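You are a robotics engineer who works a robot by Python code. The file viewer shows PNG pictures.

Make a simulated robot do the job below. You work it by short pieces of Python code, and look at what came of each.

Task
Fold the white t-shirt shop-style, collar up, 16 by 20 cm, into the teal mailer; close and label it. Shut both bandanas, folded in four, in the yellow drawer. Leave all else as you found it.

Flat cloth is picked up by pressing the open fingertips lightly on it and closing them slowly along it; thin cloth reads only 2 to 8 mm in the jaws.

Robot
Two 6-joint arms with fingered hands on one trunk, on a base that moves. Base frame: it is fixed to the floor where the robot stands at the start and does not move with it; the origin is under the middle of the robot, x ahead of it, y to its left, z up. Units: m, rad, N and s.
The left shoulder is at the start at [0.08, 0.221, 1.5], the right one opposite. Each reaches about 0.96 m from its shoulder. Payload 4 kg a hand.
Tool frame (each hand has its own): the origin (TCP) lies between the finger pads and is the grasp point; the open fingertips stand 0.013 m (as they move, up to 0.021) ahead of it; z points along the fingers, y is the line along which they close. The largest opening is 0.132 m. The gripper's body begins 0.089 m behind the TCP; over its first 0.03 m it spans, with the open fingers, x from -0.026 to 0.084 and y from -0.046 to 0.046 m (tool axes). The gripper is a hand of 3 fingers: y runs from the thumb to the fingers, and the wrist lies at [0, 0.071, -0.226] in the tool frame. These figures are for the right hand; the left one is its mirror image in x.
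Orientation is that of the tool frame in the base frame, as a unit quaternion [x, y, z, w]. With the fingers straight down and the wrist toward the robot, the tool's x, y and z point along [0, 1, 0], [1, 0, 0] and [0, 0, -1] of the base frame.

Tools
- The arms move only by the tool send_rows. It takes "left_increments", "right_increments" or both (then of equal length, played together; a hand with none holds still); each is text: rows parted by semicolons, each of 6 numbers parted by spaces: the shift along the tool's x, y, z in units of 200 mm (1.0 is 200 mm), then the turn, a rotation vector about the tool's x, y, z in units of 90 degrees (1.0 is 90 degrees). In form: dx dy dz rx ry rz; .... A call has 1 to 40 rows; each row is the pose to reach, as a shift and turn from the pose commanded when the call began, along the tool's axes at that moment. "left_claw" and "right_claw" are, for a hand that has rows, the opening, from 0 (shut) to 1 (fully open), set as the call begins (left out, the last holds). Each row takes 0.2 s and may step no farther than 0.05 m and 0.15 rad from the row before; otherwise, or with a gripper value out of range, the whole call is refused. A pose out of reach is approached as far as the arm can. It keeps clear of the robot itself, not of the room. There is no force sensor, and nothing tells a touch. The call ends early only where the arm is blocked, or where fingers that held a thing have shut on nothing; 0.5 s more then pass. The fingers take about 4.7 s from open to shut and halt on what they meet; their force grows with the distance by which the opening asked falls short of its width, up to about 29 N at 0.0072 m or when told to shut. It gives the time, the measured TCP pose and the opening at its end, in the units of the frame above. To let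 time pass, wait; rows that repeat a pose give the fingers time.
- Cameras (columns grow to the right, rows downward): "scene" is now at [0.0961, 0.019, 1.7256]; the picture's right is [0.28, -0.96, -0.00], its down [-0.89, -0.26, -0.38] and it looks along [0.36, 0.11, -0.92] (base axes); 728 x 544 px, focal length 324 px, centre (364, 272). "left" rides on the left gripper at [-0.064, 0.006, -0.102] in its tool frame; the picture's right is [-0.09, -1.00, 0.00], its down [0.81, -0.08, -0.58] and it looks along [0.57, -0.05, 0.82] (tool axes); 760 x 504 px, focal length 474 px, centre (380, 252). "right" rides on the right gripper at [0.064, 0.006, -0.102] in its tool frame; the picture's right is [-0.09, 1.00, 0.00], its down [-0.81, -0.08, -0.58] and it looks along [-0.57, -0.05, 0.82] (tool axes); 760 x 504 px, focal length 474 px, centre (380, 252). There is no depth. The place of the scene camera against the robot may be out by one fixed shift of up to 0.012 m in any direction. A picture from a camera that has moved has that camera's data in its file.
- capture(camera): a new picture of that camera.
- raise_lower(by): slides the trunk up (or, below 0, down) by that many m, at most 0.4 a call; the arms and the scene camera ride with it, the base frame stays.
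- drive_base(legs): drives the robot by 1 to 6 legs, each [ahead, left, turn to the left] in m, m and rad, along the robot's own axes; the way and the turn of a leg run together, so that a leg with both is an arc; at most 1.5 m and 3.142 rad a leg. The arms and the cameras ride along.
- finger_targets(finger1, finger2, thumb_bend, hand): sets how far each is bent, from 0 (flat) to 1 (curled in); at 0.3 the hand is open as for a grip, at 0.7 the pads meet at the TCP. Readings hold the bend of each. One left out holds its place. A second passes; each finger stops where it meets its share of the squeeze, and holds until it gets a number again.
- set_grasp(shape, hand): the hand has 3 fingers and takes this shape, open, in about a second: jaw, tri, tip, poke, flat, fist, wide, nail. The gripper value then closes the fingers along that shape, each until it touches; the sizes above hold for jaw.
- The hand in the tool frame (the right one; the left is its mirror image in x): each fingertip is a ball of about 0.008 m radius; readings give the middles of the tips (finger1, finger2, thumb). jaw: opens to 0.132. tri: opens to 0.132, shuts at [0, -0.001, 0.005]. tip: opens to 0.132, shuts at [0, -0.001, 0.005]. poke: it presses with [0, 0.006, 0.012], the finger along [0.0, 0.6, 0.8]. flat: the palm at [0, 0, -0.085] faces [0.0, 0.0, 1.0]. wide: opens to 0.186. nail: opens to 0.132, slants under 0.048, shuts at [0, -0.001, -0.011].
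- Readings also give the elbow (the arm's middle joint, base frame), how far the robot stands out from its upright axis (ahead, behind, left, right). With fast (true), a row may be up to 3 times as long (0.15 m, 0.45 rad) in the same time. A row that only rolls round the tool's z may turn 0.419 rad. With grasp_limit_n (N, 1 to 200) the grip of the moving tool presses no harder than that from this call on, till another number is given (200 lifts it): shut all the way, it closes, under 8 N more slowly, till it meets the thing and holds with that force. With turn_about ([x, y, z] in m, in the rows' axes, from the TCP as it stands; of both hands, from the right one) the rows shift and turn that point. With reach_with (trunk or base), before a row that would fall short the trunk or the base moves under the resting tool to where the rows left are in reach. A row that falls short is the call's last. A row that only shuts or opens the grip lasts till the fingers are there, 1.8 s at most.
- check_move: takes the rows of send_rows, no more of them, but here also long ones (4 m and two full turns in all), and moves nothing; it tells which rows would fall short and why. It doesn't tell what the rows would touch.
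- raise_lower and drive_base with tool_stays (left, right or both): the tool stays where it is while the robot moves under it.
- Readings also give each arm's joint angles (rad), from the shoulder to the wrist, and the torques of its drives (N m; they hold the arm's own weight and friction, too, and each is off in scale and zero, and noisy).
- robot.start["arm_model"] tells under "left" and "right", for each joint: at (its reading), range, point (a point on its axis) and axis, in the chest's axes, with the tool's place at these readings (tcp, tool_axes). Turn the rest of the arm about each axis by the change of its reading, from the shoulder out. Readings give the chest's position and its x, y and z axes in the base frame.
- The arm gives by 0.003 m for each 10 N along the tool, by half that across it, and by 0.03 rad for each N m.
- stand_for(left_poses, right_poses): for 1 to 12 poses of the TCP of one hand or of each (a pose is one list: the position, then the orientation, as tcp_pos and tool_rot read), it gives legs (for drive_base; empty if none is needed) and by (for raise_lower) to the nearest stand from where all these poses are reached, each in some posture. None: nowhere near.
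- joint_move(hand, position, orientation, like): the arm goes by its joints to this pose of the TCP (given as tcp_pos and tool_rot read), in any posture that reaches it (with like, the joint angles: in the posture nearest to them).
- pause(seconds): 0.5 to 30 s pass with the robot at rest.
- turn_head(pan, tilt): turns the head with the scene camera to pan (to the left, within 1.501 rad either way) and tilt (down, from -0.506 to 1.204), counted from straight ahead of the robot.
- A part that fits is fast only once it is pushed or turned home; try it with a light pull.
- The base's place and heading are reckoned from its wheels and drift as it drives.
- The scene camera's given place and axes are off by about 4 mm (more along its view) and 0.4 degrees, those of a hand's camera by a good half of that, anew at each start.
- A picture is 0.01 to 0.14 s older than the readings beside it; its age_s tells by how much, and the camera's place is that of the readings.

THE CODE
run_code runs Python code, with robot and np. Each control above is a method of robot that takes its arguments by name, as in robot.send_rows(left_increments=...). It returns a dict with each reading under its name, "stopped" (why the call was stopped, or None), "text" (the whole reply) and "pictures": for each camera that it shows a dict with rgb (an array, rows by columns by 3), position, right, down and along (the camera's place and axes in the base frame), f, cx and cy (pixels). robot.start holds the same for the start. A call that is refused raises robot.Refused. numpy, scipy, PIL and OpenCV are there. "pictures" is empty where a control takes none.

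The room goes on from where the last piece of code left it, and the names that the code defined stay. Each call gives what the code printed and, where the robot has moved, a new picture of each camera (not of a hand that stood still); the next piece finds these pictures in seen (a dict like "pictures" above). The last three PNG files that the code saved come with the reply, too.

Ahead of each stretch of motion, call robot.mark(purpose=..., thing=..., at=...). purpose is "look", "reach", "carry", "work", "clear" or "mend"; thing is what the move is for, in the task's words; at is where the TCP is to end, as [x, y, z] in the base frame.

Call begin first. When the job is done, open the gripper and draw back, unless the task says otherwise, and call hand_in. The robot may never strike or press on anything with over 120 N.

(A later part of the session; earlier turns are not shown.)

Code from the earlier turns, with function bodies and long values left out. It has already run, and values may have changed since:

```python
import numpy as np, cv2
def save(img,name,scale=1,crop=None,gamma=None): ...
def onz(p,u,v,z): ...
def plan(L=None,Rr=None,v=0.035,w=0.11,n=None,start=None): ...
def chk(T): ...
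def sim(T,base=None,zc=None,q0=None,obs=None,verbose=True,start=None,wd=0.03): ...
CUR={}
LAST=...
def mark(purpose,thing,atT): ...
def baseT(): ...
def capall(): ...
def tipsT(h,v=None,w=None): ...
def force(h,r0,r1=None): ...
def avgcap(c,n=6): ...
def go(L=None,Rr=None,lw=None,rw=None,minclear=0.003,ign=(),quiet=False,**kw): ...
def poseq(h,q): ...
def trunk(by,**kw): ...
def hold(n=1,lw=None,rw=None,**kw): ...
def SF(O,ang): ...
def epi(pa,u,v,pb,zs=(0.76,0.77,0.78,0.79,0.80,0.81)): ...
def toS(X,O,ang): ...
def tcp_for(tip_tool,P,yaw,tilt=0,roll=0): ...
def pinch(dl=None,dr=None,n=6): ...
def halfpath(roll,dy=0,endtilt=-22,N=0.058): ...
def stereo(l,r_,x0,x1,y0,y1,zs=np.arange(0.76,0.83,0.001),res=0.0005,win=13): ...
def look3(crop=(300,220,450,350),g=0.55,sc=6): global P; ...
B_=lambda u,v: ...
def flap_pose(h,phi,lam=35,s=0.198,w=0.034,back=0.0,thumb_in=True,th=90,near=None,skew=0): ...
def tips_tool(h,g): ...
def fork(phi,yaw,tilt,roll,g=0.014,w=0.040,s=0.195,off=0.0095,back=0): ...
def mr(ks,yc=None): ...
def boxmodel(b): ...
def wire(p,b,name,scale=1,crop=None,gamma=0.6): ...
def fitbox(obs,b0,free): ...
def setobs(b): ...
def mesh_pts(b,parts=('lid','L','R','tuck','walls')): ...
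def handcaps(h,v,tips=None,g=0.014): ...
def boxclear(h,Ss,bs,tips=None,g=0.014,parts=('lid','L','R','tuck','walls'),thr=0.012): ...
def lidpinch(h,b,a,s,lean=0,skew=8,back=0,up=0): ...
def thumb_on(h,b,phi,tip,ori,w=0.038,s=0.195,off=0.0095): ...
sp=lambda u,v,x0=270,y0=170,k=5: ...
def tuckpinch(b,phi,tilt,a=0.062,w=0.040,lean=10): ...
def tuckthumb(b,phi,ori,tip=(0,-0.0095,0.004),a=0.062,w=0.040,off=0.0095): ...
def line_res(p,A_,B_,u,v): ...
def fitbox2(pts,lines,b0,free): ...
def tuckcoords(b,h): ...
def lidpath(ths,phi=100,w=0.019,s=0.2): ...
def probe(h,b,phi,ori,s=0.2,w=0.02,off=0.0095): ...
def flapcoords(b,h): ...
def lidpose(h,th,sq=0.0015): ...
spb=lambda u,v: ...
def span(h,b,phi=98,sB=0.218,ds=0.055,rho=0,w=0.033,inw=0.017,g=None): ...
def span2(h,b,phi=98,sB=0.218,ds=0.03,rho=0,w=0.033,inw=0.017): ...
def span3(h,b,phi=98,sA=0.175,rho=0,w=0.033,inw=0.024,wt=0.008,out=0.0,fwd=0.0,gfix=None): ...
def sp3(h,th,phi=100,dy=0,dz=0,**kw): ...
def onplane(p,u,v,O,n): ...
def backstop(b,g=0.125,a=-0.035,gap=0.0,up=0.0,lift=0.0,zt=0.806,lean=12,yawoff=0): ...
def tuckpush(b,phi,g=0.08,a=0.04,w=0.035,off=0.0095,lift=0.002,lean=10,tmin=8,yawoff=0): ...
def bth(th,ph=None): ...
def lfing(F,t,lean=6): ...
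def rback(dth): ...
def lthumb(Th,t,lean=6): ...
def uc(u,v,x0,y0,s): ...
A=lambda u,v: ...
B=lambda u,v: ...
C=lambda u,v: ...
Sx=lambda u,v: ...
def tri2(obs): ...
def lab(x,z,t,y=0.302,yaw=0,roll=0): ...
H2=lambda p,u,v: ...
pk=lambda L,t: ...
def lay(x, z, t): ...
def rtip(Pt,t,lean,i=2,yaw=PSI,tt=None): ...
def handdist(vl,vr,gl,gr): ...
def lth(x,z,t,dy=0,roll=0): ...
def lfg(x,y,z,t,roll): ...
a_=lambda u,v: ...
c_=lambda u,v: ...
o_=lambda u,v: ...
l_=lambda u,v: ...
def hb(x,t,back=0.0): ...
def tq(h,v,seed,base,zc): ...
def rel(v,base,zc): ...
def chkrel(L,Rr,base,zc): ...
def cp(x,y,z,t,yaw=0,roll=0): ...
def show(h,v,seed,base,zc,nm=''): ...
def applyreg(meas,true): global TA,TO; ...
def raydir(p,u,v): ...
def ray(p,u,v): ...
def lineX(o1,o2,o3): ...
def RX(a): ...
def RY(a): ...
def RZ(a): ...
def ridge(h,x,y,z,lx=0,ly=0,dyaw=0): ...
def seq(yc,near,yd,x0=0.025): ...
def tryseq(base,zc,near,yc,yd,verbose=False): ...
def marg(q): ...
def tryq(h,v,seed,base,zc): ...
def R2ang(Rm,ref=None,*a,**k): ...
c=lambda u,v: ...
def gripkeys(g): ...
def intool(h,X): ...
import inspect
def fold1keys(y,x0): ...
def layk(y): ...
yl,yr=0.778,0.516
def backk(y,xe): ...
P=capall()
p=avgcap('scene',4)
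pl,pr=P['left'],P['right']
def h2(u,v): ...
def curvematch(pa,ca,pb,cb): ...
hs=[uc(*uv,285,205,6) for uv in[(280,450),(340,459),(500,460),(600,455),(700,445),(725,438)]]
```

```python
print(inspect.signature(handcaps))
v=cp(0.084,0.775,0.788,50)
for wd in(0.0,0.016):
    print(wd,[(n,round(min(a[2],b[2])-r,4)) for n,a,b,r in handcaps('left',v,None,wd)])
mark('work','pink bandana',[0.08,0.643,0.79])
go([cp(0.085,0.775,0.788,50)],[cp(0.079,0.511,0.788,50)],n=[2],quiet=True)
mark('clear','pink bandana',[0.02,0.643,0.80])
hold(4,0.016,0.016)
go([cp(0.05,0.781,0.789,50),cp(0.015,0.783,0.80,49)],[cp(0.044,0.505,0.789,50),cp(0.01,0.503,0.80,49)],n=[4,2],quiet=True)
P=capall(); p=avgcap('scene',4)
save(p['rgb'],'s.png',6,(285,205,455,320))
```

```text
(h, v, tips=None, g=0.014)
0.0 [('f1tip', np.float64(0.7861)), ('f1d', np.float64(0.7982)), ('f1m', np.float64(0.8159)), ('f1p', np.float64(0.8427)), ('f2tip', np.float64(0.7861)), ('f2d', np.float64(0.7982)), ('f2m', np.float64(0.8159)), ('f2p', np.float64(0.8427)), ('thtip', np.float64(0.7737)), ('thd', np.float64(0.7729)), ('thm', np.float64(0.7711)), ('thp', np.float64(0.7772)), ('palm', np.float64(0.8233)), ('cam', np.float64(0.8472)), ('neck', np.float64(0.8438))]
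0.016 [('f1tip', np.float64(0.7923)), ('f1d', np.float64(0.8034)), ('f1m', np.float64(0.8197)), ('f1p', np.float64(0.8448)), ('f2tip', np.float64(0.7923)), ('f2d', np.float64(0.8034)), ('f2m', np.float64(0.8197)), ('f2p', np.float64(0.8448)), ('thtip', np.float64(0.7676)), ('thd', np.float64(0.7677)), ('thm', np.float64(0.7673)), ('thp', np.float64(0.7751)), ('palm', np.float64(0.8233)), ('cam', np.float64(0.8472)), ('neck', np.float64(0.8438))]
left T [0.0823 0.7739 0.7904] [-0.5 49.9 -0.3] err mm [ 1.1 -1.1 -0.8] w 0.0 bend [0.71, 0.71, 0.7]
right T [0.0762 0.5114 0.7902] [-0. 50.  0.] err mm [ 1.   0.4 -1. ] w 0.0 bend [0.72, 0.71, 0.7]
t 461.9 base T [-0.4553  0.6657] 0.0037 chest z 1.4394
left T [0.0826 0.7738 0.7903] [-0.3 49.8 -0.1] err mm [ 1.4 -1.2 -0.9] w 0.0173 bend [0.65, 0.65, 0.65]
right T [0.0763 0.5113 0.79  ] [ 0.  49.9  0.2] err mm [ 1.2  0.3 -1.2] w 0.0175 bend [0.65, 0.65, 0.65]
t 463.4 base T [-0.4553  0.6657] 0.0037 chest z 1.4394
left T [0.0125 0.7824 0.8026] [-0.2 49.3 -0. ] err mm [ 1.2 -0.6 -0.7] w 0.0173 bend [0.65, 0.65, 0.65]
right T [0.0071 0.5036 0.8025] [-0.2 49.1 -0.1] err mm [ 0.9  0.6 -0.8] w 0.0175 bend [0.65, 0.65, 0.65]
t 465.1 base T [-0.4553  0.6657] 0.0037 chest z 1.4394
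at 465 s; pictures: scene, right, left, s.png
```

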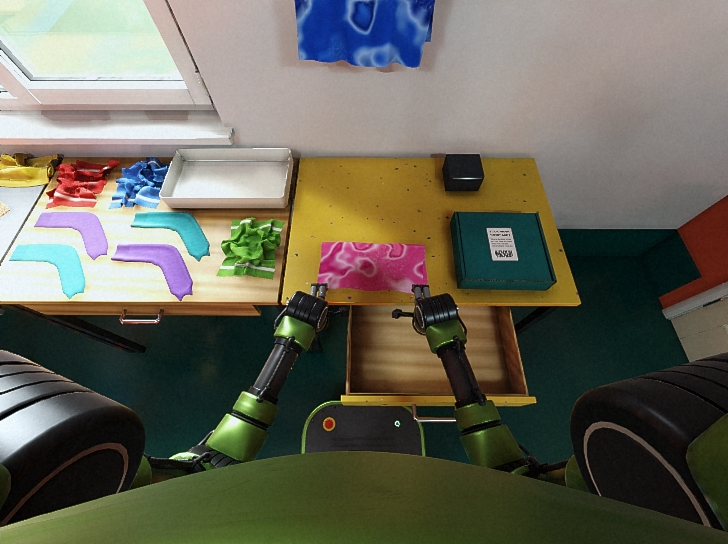

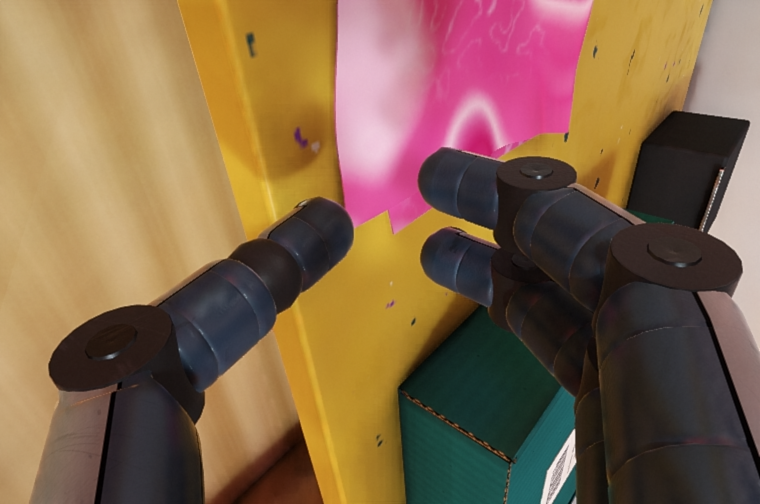

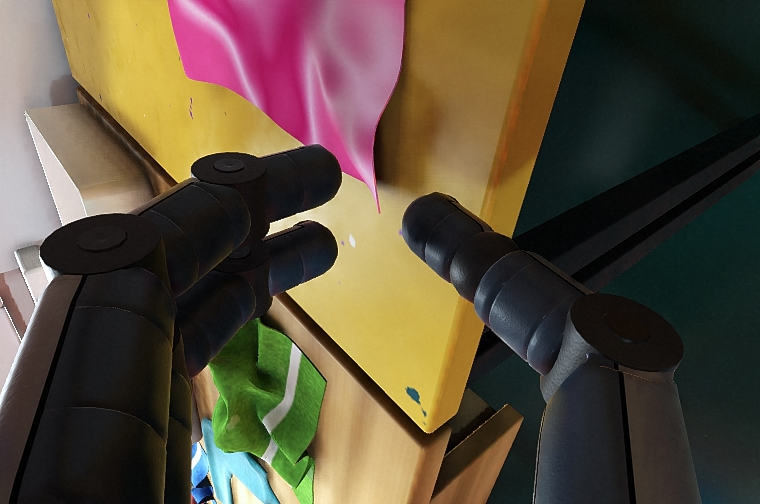

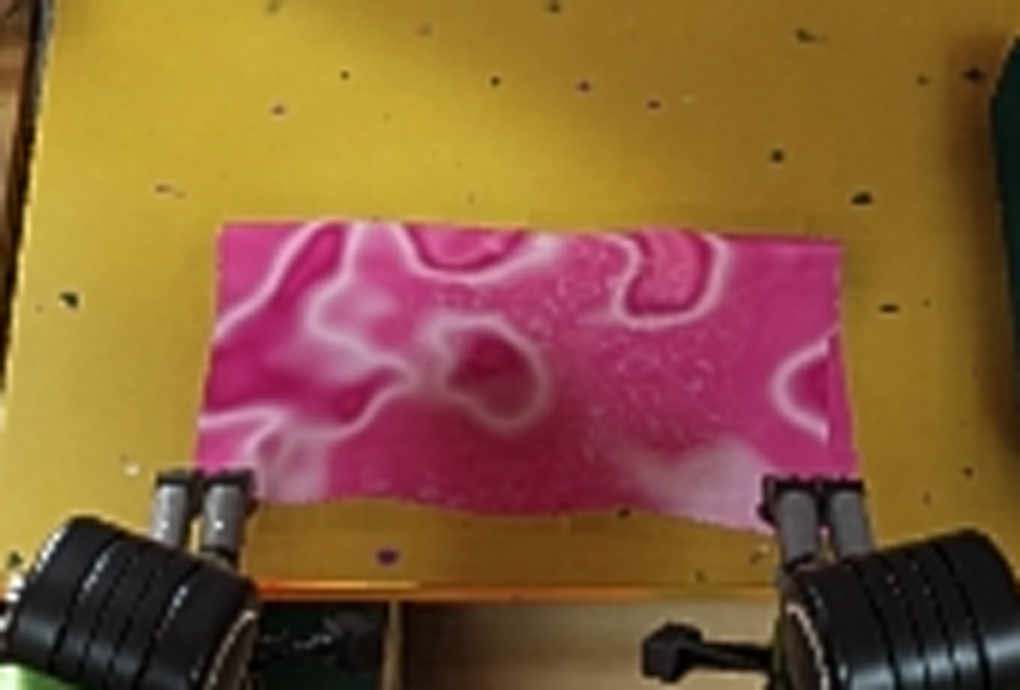

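```python
pl,pr=P['left'],P['right']
print('scene',[np.round(onz(p,*uc(*uv,285,205,6),0.765),3) for uv in[(222,224),(520,229),(841,240),(196,468),(265,505),(380,498),(520,516),(630,510),(765,530),(828,340),(828,440),(845,340),(858,475)]])
print('R',[np.round(onz(pr,*uv,0.763),3) for uv in[(352,229),(388,210),(394,234),(345,200),(337,100),(338,0),(571,132),(590,0)]])
print('L',[np.round(onz(pl,*uv,0.763),3) for uv in[(380,213),(375,150),(403,60),(405,0),(187,78),(170,0),(280,130)]])
save(pl['rgb'],'l.png',4,(150,0,450,260),0.8)
save(pr['rgb'],'r.png',4,(310,0,610,260),0.8)
```

```text
scene [array([0.217, 0.797, 0.765]), array([0.213, 0.634, 0.765]), array([0.205, 0.46 , 0.765]), array([0.069, 0.803, 0.765]), array([0.048, 0.766, 0.765]), array([0.052, 0.708, 0.765]), array([0.042, 0.637, 0.765]), array([0.045, 0.581, 0.765]), array([0.033, 0.514, 0.765]), array([0.143, 0.472, 0.765]), array([0.084, 0.477, 0.765]), array([0.143, 0.463, 0.765]), array([0.064, 0.464, 0.765])]
R [array([0.032, 0.479, 0.763]), array([0.051, 0.477, 0.763]), array([0.054, 0.465, 0.763]), array([0.03 , 0.491, 0.763]), array([0.033, 0.525, 0.763]), array([0.039, 0.551, 0.763]), array([0.229, 0.447, 0.763]), array([0.229, 0.523, 0.763])]
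L [array([0.05 , 0.808, 0.763]), array([0.056, 0.785, 0.763]), array([0.046, 0.751, 0.763]), array([0.048, 0.734, 0.763]), array([0.229, 0.804, 0.763]), array([0.238, 0.763, 0.763]), array([0.123, 0.8  , 0.763])]
at 465 s; pictures: l.png, r.png
```

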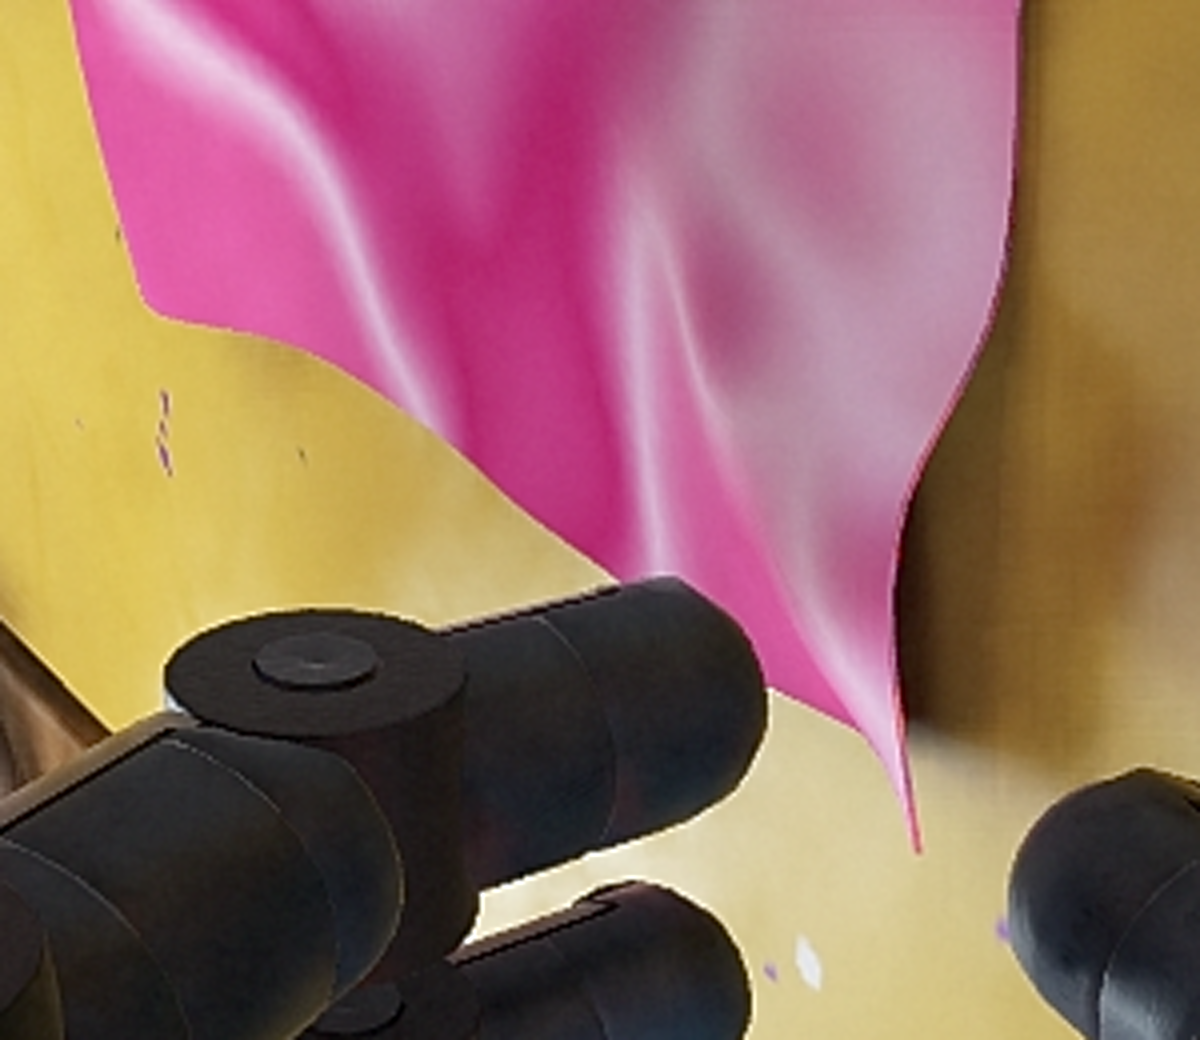

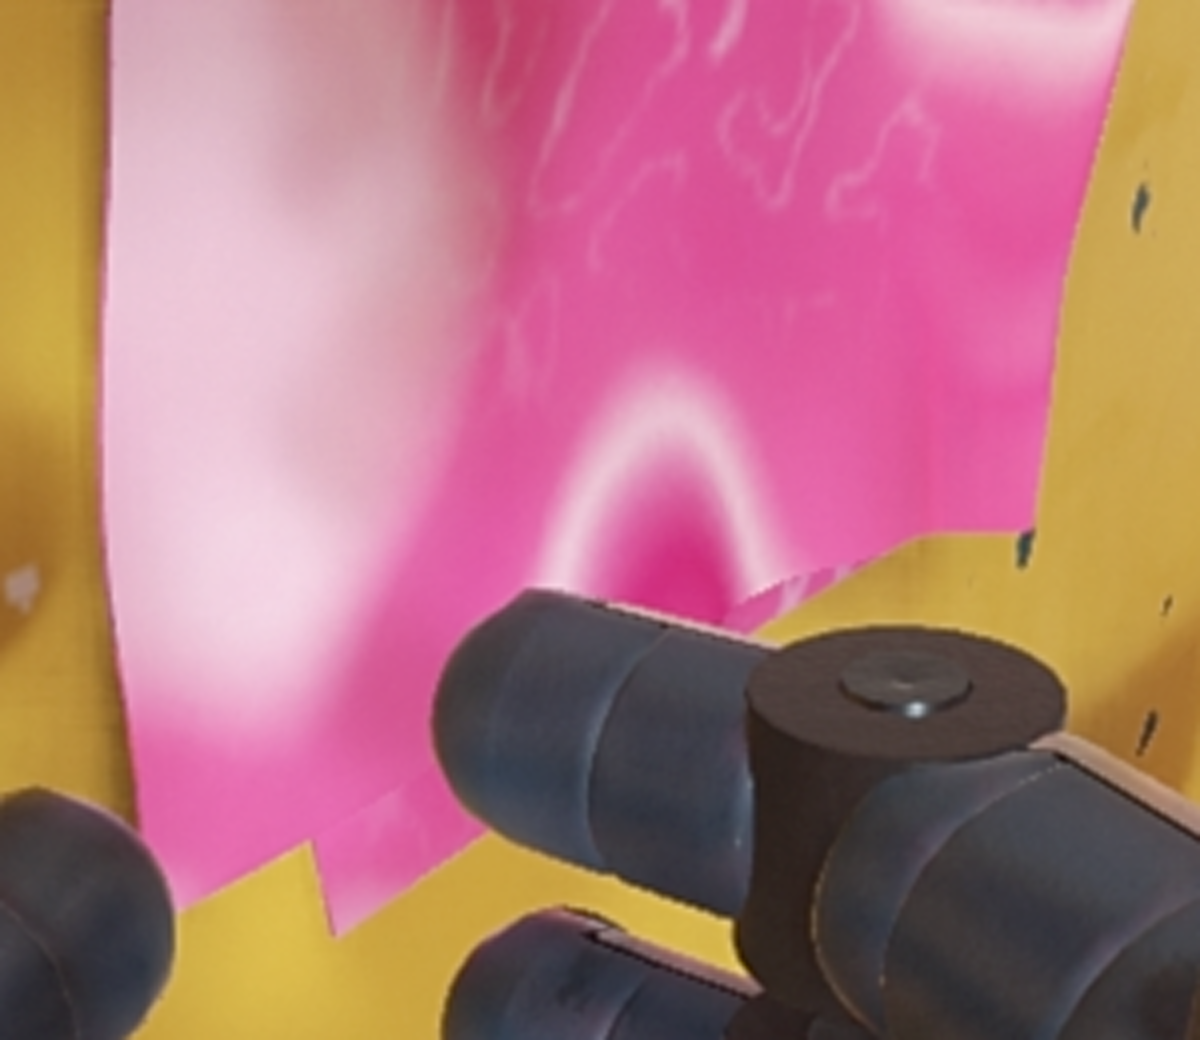

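```python
b=np.array(list(baseT()[0])+[baseT()[1]]) if len(baseT())==2 else np.array(baseT())
print(baseT(),b)
def topinch(xn,xf,yn,yf,zt=0.80):
    L=[[0.03,0.78,0.845,25,40,-5],[xf-0.04,yf+0.09,0.85,62,20,-8],ridge('left',xf,yf,zt,3)]
    Rk=[[0.0,0.51,0.84,-25,40,5],[xn-0.02,yn-0.09,0.85,-62,20,8],ridge('right',xn,yn,zt,-5)]
    return L,Rk
L,Rk=topinch(0.067,0.183,0.638,0.633)
T=plan(L,Rk); q,res,m=sim(T,wd=0.033)
chk({h:T[h] for h in T})
stP={'left':ridge('left',0.183,0.633,0.768,3),'right':ridge('right',0.067,0.638,0.768,-5)}
qP=q
def todrawer(sg,ye,sh=-0.262,lxn=-10,lxf=-3,ly=35,zf=0.665):
    K={}
    for h,x,y,lx0,lx1,lxd in(('left',0.183,0.633,3,-12,lxf),('right',0.067,0.638,-5,-20,lxn)):
        K[h]=[ridge(h,x,y,0.85,(lx0+lx1)/2),ridge(h,x-0.01,y,0.935,lx1),ridge(h,x+sh*0.6,(y+ye)/2,0.935,lx1),ridge(h,x+sh+0.01,ye-sg*0.02,0.85,(lx1+lxd)/2,sg*3),ridge(h,x+sh+0.005,ye,0.80,lxd,sg*6),
              ridge(h,x+sh,ye+sg*0.08,0.735,lxd,sg*ly*0.6),ridge(h,x+sh,ye+sg*0.155,zf,lxd,sg*ly)]
    return K
for sg,ye in((1,0.45),(-1,0.665)):
    K=todrawer(sg,ye); T2=plan(K['left'],K['right'],start=stP)
    print(sg); q2,res,m=sim(T2,q0=qP,start=stP,wd=0.016)
```

```text
[-0.4553  0.6657  0.0037] [-0.4553  0.6657  0.0037]
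rows 19
  left {'err': 0.003, 'marg': 0.389, 'dq': 0.223, 'j4': 0.424, 'at': (18, 4)} q [-0.31  0.77  0.    0.42  0.76 -1.13  1.59]
  right {'err': 0.0, 'marg': 0.325, 'dq': 0.116, 'j4': 1.401, 'at': (9, 6)} q [-0.28  0.16  0.    1.4   0.67 -1.31  1.73]
  clear {'arms': (0.012, 18, 'palm', 'cam')}
left hand would fall short: row 19 (row 19: the arm is stretched; short by 0.005 m and 0.017 rad; the last pose is in reach with the trunk moved by -0.15 m; with reach_with the robot looks for a place from which the rows are in reach)
left fingertips at the last pose, as now bent (base frame): [[0.433, 0.534, 0.799], [0.41, 0.53, 0.8], [0.426, 0.498, 0.801]]
right fingertips at the last pose, as now bent (base frame): [[0.322, 0.491, 0.8], [0.298, 0.489, 0.798], [0.306, 0.523, 0.8]]
1
rows 24
  left {'err': 0.039, 'marg': 0.184, 'dq': 0.484, 'j4': 0.219, 'at': (0, 4)} q [-0.32  0.07  0.    0.79  1.6  -1.14  0.86]
  right {'err': 0.0, 'marg': 0.192, 'dq': 0.352, 'j4': 1.348, 'at': (11, 4)} q [-1.04 -0.18  0.    1.35 -0.08 -1.02  2.54]
  clear {'arms': (0.01, 10, 'neck', 'cam'), 'table': (0.001, 23, 'left', 'cam'), 'dfront': (0.002, 23, 'right', 'palm'), 'handle': (0.072, 20, 'right', 'f'), 'dleft': (0.003, 23, 'right', 'palm'), 'dfloor': (0.004, 23, 'left', 'f')}
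-1
rows 22
  left {'err': 0.042, 'marg': 0.095, 'dq': 0.6, 'j4': 0.13, 'at': (20, 4)} q [-1.01  0.71  0.    0.13  0.02 -0.75  2.54]
  right {'err': 0.0, 'marg': 0.186, 'dq': 0.364, 'j4': 1.094, 'at': (21, 6)} q [ 0.74 -0.24  0.    1.09  0.97 -1.82  0.56]
  clear {'arms': (0.007, 21, 'palm', 'cam'), 'table': (0.02, 20, 'left', 'cam'), 'dfront': (0.002, 21, 'right', 'palm'), 'handle': (0.05, 21, 'right', 'palm'), 'dleft': (0.061, 15, 'left', 'f'), 'dfloor': (0.004, 21, 'right', 'f')}
at 465 s; pictures: scene
```

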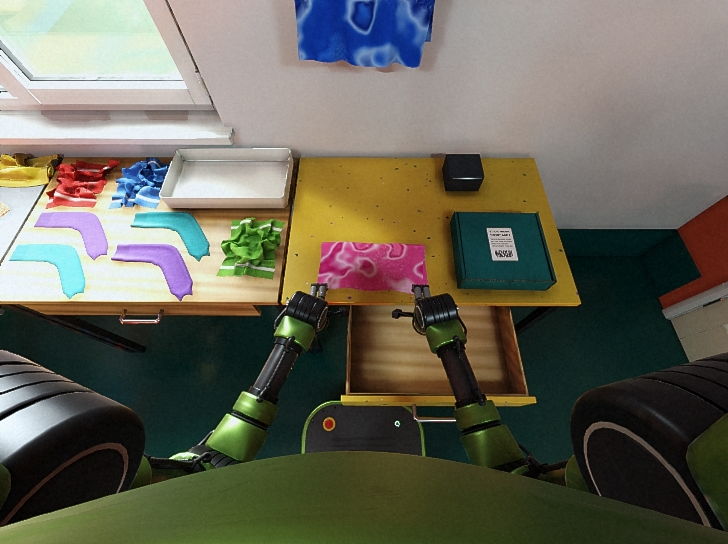

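```python
b=np.array(baseT())
qnow={h:np.array(LAST[h+'_joint_angles']) if h+'_joint_angles' in LAST else None for h in('left','right')}
print([k for k in LAST.keys()])
for zc in(1.41,1.39,1.37,1.35):
    print('=== zc',zc)
    st={h:CUR[h].copy() for h in CUR}
    L,Rk=topinch(0.067,0.183,0.638,0.633,0.768)
    T=plan(L,Rk); q,res,m=sim(T,zc=zc,wd=0.033)
    K=todrawer(1,0.445); T2=plan(K['left'],K['right'],start=stP)
    q2,res,m=sim(T2,q0=q,start=stP,wd=0.016,zc=zc)
```

```text
['stopped', 'text', 't', 'left_tcp_pos', 'left_tool_rot', 'left_gripper_width', 'left_shape', 'left_bend', 'left_fingertips', 'left_joint angles', 'left_joint torques', 'left_elbow', 'right_tcp_pos', 'right_tool_rot', 'right_gripper_width', 'right_shape', 'right_bend', 'right_fingertips', 'right_joint angles', 'right_joint torques', 'right_elbow', "left joints allow a turn about the tool's z of", "right joints allow a turn about the tool's z of", 'trunk travel left (down, up)', 'robot x, y, heading', 'stands out', 'chest position', 'chest axes', 'head pan, tilt', 'pictures']
=== zc 1.41
rows 19
  left {'err': 0.004, 'marg': 0.271, 'dq': 0.253, 'j4': 0.306, 'at': (18, 4)} q [-0.31  0.82  0.    0.31  0.78 -1.08  1.54]
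  right {'err': 0.0, 'marg': 0.257, 'dq': 0.133, 'j4': 1.392, 'at': (9, 6)} q [-0.28  0.16  0.    1.39  0.67 -1.31  1.73]
  clear {'arms': (0.013, 17, 'palm', 'cam')}
rows 24
  left {'err': 0.0, 'marg': 0.537, 'dq': 0.274, 'j4': 0.588, 'at': (6, 6)} q [-0.33 -0.01  0.    1.01  1.54 -1.12  1.01]
  right {'err': 0.0, 'marg': 0.114, 'dq': 0.352, 'j4': 1.477, 'at': (11, 4)} q [-1.03 -0.23  0.    1.49 -0.07 -1.11  2.52]
  clear {'arms': (0.01, 10, 'neck', 'cam'), 'table': (0.001, 23, 'left', 'cam'), 'dfront': (0.002, 23, 'right', 'palm'), 'handle': (0.071, 21, 'right', 'f'), 'dleft': (0.005, 23, 'right', 'palm'), 'dfloor': (0.004, 23, 'left', 'f')}
=== zc 1.39
rows 19
  left {'err': 0.0, 'marg': 0.29, 'dq': 0.192, 'j4': 0.498, 'at': (7, 6)} q [-0.31  0.75  0.    0.5   0.75 -1.17  1.63]
  right {'err': 0.0, 'marg': 0.212, 'dq': 0.194, 'j4': 1.458, 'at': (9, 6)} q [-0.28  0.15  0.    1.46  0.66 -1.36  1.76]
  clear {'arms': (0.013, 17, 'palm', 'cam')}
rows 24
  left {'err': 0.0, 'marg': 0.493, 'dq': 0.23, 'j4': 0.724, 'at': (6, 6)} q [-0.33 -0.06  0.    1.12  1.51 -1.13  1.09]
  right {'err': 0.0, 'marg': 0.063, 'dq': 0.352, 'j4': 1.538, 'at': (11, 4)} q [-1.03 -0.25  0.    1.57 -0.07 -1.17  2.52]
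  clear {'arms': (0.01, 10, 'neck', 'cam'), 'table': (0.001, 23, 'left', 'cam'), 'dfront': (0.002, 23, 'right', 'palm'), 'handle': (0.071, 21, 'right', 'f'), 'dleft': (0.005, 23, 'right', 'palm'), 'dfloor': (0.004, 23, 'left', 'f')}
=== zc 1.37
rows 19
  left {'err': 0.0, 'marg': 0.241, 'dq': 0.246, 'j4': 0.66, 'at': (6, 6)} q [-0.31  0.7   0.    0.66  0.72 -1.25  1.71]
  right {'err': 0.0, 'marg': 0.165, 'dq': 0.251, 'j4': 1.519, 'at': (8, 6)} q [-0.28  0.15  0.    1.52  0.65 -1.4   1.8 ]
  clear {'arms': (0.013, 17, 'palm', 'cam')}
rows 24
  left {'err': 0.0, 'marg': 0.45, 'dq': 0.225, 'j4': 0.827, 'at': (6, 6)} q [-0.33 -0.09  0.    1.23  1.47 -1.13  1.17]
  right {'err': 0.0, 'marg': 0.015, 'dq': 0.352, 'j4': 1.595, 'at': (11, 4)} q [-1.03 -0.27  0.    1.64 -0.07 -1.23  2.51]
  clear {'arms': (0.01, 10, 'neck', 'cam'), 'table': (0.001, 23, 'left', 'cam'), 'dfront': (0.002, 23, 'right', 'palm'), 'handle': (0.071, 21, 'right', 'f'), 'dleft': (0.005, 23, 'right', 'palm'), 'dfloor': (0.004, 23, 'left', 'f')}
=== zc 1.35
rows 19
  left {'err': 0.0, 'marg': 0.188, 'dq': 0.301, 'j4': 0.774, 'at': (6, 6)} q [-0.31  0.67  0.    0.77  0.7  -1.32  1.76]
  right {'err': 0.0, 'marg': 0.117, 'dq': 0.306, 'j4': 1.576, 'at': (8, 6)} q [-0.28  0.15  0.    1.58  0.65 -1.45  1.84]
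  clear {'arms': (0.013, 17, 'palm', 'cam')}
rows 24
  left {'err': 0.0, 'marg': 0.407, 'dq': 0.221, 'j4': 0.913, 'at': (6, 6)} q [-0.33 -0.12  0.    1.33  1.44 -1.14  1.24]
  right {'err': 0.016, 'marg': 0.0, 'dq': 0.352, 'j4': 1.648, 'at': (10, 4)} q [-1.03 -0.28  0.    1.71 -0.07 -1.29  2.51]
  clear {'arms': (0.01, 10, 'neck', 'cam'), 'table': (0.001, 23, 'left', 'cam'), 'dfront': (0.002, 23, 'right', 'palm'), 'handle': (0.071, 21, 'right', 'f'), 'dleft': (0.005, 23, 'right', 'palm'), 'dfloor': (0.004, 23, 'left', 'f')}
at 465 s; pictures: none, as the robot has not moved
```

```python
xn,xf,yn,yf=0.067,0.183,0.638,0.633
L=[[0.035,0.775,0.85,25,40,-5],[xf-0.045,yf+0.085,0.88,62,20,-8],ridge('left',xf,yf,0.865,3)]
Rk=[[0.005,0.515,0.85,-25,40,5],[xn-0.02,yn-0.085,0.88,-62,20,8],ridge('right',xn,yn,0.865,-5)]
mark('reach','pink bandana',[0.125,0.635,0.775])
go(L,Rk,lw=0.033,rw=0.033,w=0.125)
trunk(-0.05)
P=capall(); p=avgcap('scene',4)
save(p['rgb'],'s.png',6,(285,205,455,320))
save(P['left']['rgb'],'l.png',2)
save(P['right']['rgb'],'r.png',2)
```

```text
rows 17
  left {'err': 0.0, 'marg': 0.371, 'dq': 0.127, 'j4': 0.811, 'at': (7, 6)} q [-0.31  0.66  0.    0.81  0.7  -1.34  1.78]
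  right {'err': 0.0, 'marg': 0.273, 'dq': 0.139, 'j4': 1.596, 'at': (8, 6)} q [-0.28  0.15  0.    1.6   0.65 -1.47  1.85]
  clear {'arms': (0.012, 15, 'palm', 'cam')}
left T [0.1844 0.6325 0.8701] [89.9 -3.  -0.1] err mm [ 1.2 -0.5  0.1] w 0.0329 bend [0.6, 0.6, 0.6]
right T [0.068  0.638  0.8694] [-89.9   4.8   0.2] err mm [ 1.4 -0.  -0.6] w 0.0331 bend [0.6, 0.6, 0.6]
t 470.0 base T [-0.4553  0.6657] 0.0037 chest z 1.4394
left T [0.184  0.632  0.8205] [89.9 -3.  -0.1] err mm [0. 0. 0.] w 0.0329 bend [0.6, 0.6, 0.6]
right T [0.0677 0.6384 0.8198] [-89.9   5.    0.2] err mm [0. 0. 0.] w 0.0331 bend [0.6, 0.6, 0.6]
t 471.1 base T [-0.4552  0.6657] 0.0037 chest z 1.3891
at 471 s; pictures: scene, right, left, s.png, l.png, r.png
```

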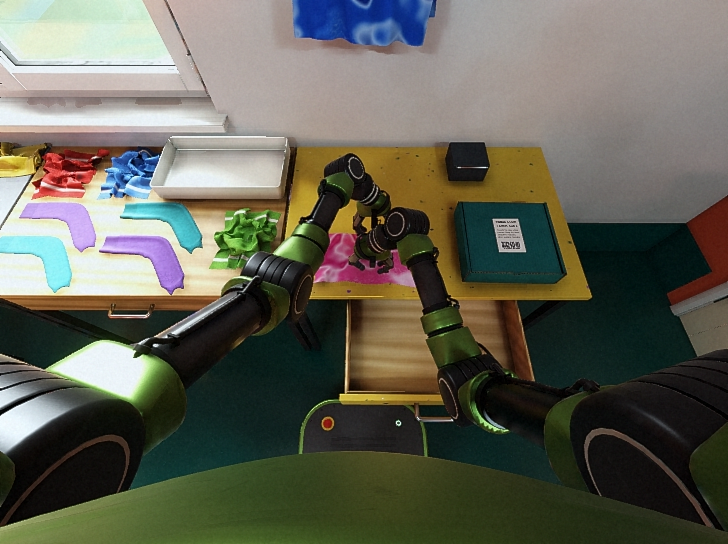

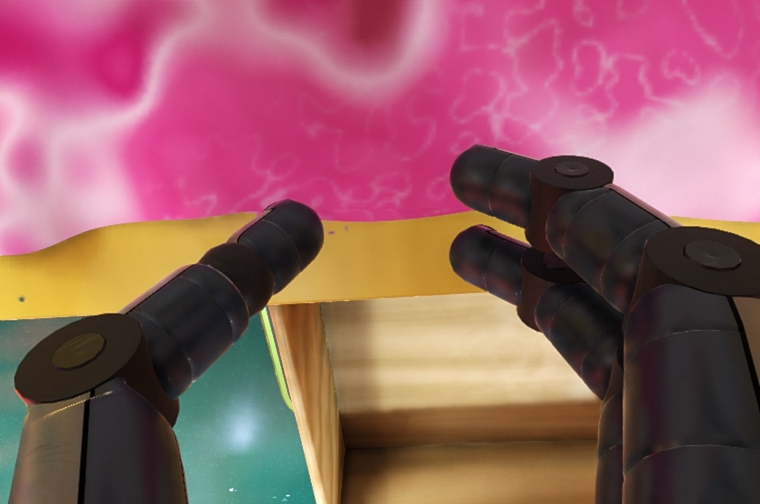

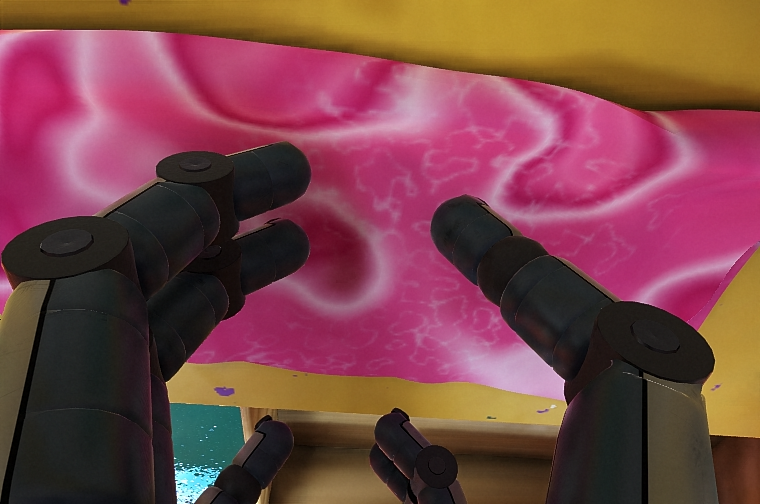

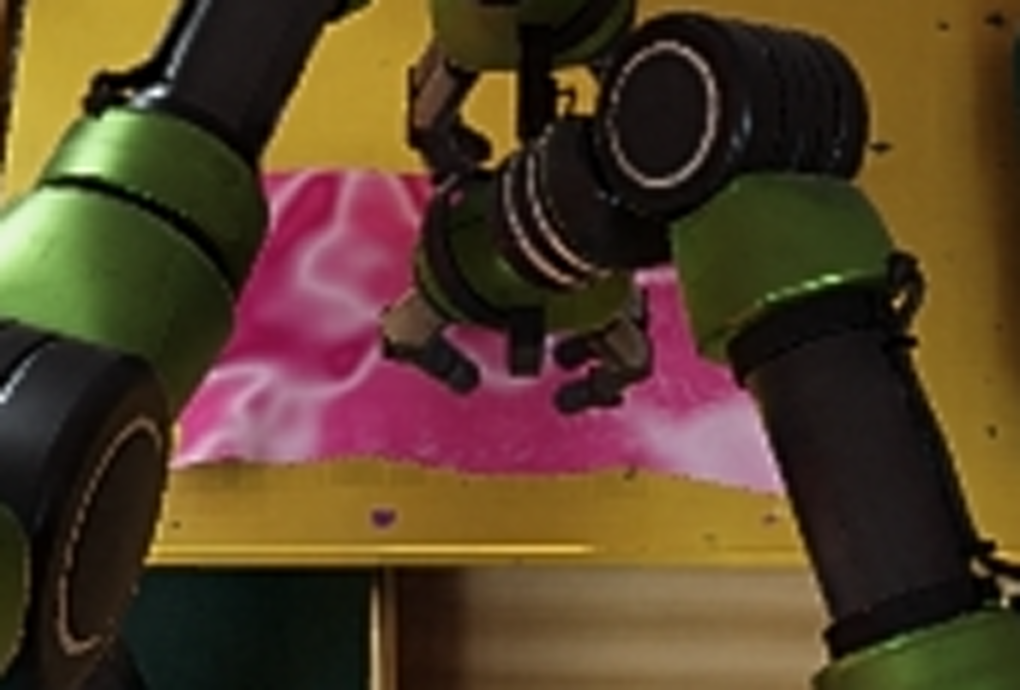

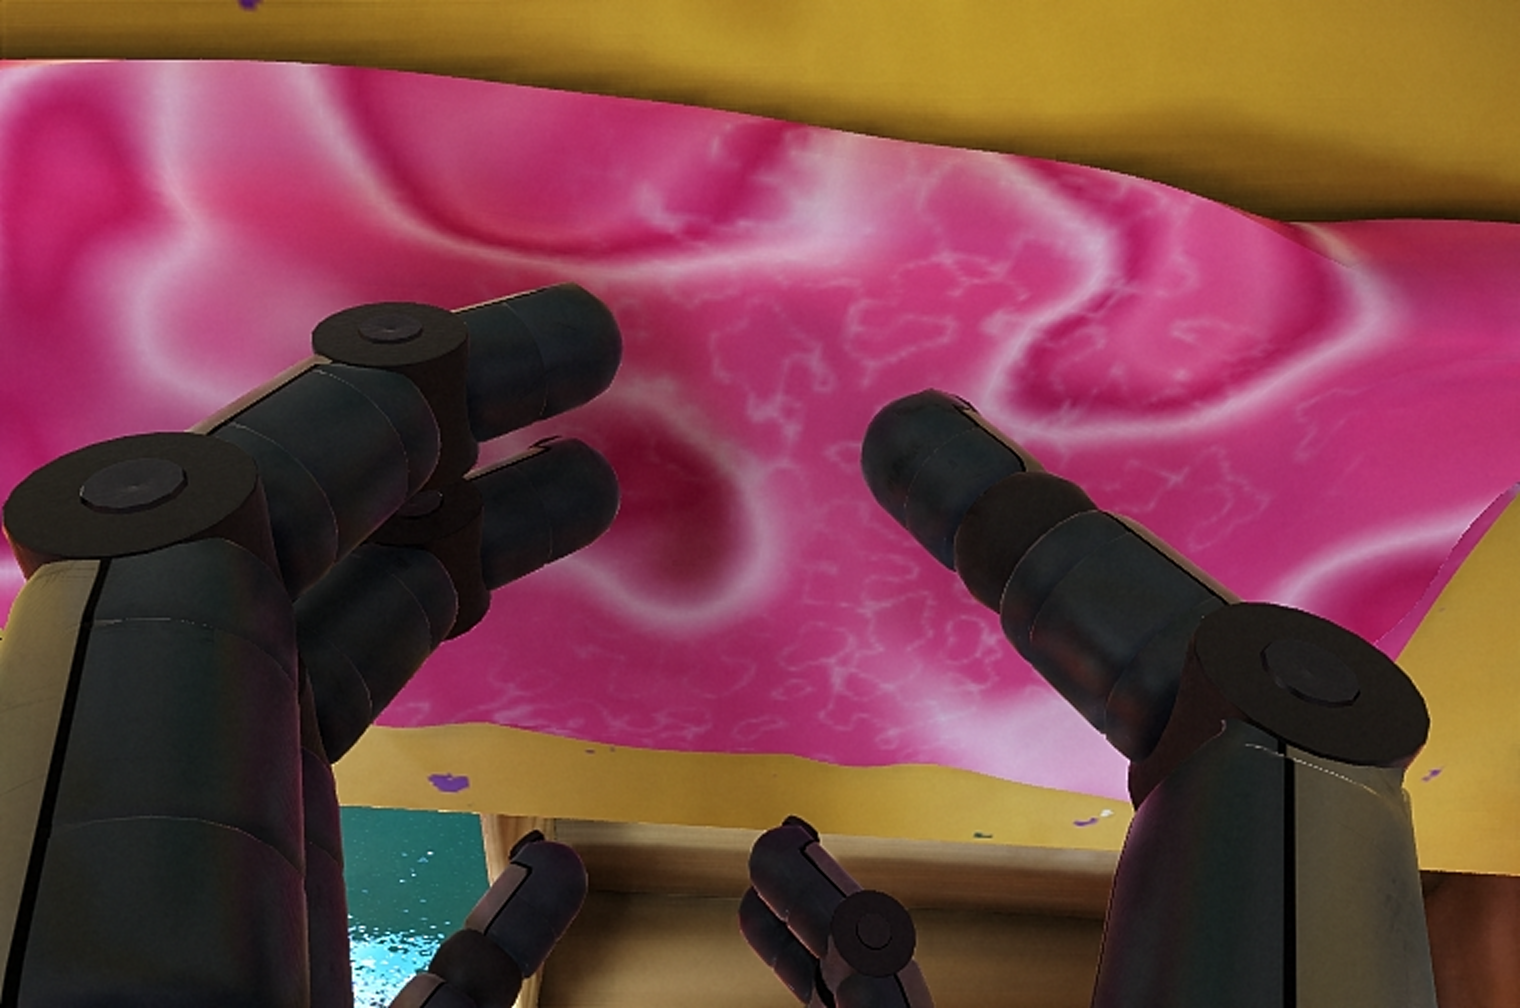

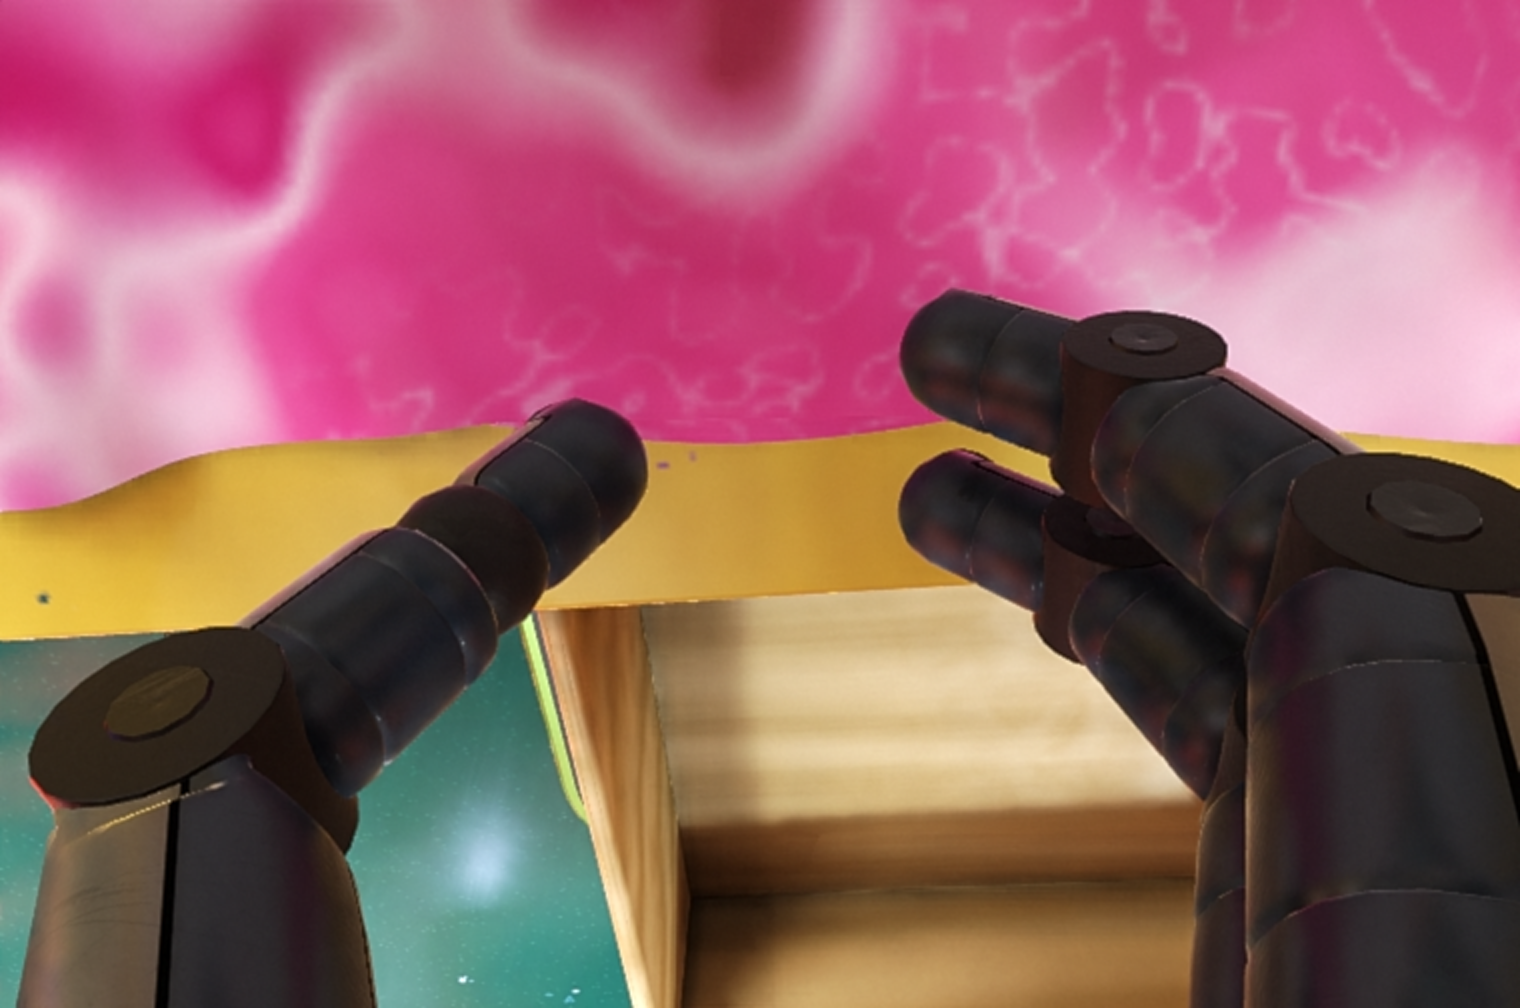

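```python
pl,pr=P['left'],P['right']
print('near edge',[np.round(onz(pr,*h2(*uv),0.762),3) for uv in[(0,512),(250,447),(480,425),(760,442),(930,424),(1450,440)]])
print('table edge',[np.round(onz(pr,*h2(*uv),0.76),3) for uv in[(100,636),(700,601),(950,586)]])
print('fold',[np.round(onz(pl,*h2(*uv),0.768),3) for uv in[(0,60),(300,62),(700,107),(1100,168),(1450,220)]])
print('right side',[np.round(onz(pl,*h2(*uv),0.762),3) for uv in[(1518,487),(1400,655),(1375,640)]], 'left side',np.round(onz(pl,*h2(3,632),0.763),3))
print('drawer floor/front',[np.round(onz(pr,*h2(*uv),0.641),3) for uv in[(690,898),(1190,876),(680,825),(645,610)]])
```

```text
near edge [array([0.04 , 0.798, 0.762]), array([0.05 , 0.741, 0.762]), array([0.051, 0.695, 0.762]), array([0.044, 0.643, 0.762]), array([0.045, 0.61 , 0.762]), array([0.033, 0.512, 0.762])]
table edge [array([0.006, 0.793, 0.76 ]), array([0.006, 0.659, 0.76 ]), array([0.006, 0.606, 0.76 ])]
fold [array([0.21 , 0.747, 0.768]), array([0.214, 0.702, 0.768]), array([0.213, 0.641, 0.768]), array([0.209, 0.577, 0.768]), array([0.206, 0.516, 0.768])]
right side [array([0.15 , 0.465, 0.762]), array([0.098, 0.464, 0.762]), array([0.103, 0.472, 0.762])] left side [0.076 0.801 0.763]
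drawer floor/front [array([-0.246,  0.702,  0.641]), array([-0.246,  0.478,  0.641]), array([-0.197,  0.701,  0.641]), array([-0.082,  0.698,  0.641])]
at 471 s; pictures: none, as the robot has not moved
```

```python
yn,yf=0.635,0.6325
r0=LAST
go([ridge('left',xf-0.001,yf,0.785,3),ridge('left',xf-0.001,yf,0.7675,3)],[ridge('right',xn-0.001,yn,0.785,-4),ridge('right',xn-0.001,yn,0.7678,-4)],n=[2,3],ign=('table',))
print(force('left',r0),force('right',r0))
pinch([0,0,0.001],[0,0,0.001],n=6)
P=capall()
save(P['left']['rgb'],'l.png',2)
save(P['right']['rgb'],'r.png',2)
```

```text
rows 5
  left {'err': 0.0, 'marg': 0.481, 'dq': 0.086, 'j4': 0.516, 'at': (4, 4)} q [-0.32  0.75  0.    0.52  0.74 -1.18  1.64]
  right {'err': 0.0, 'marg': 0.564, 'dq': 0.046, 'j4': 1.454, 'at': (0, 6)} q [-0.27  0.16  0.    1.45  0.66 -1.38  1.77]
  clear {'arms': (0.014, 1, 'palm', 'cam')}
left T [0.1833 0.6322 0.7749] [90.  -2.8 -0. ] err mm [ 1.  -0.3  2.4] w 0.0336 bend [0.6, 0.6, 0.6]
right T [0.0661 0.6349 0.7753] [-89.9   4.4   0.2] err mm [ 0.5 -0.1  2.5] w 0.0336 bend [0.6, 0.6, 0.6]
t 472.6 base T [-0.4553  0.6657] 0.0037 chest z 1.3895
[-0.3 -1.4  5.2] [ 0.1 -0.8  5.1]
left T [0.1813 0.6327 0.7736] [89.8 -3.2 -0.1] err mm [-0.9  0.2  0.1] w 0.0014 bend [0.72, 0.72, 0.69]
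right T [0.0679 0.6355 0.7767] [-90.2   4.6   0.1] err mm [2.3 0.5 2.9] w 0.0 bend [0.71, 0.73, 0.73]
t 476.4 base T [-0.4553  0.6657] 0.0037 chest z 1.3893
left gap mm [12.7 11.1]
right gap mm [6.6 4.3]
at 476 s; pictures: scene, right, left, l.png, r.png
```

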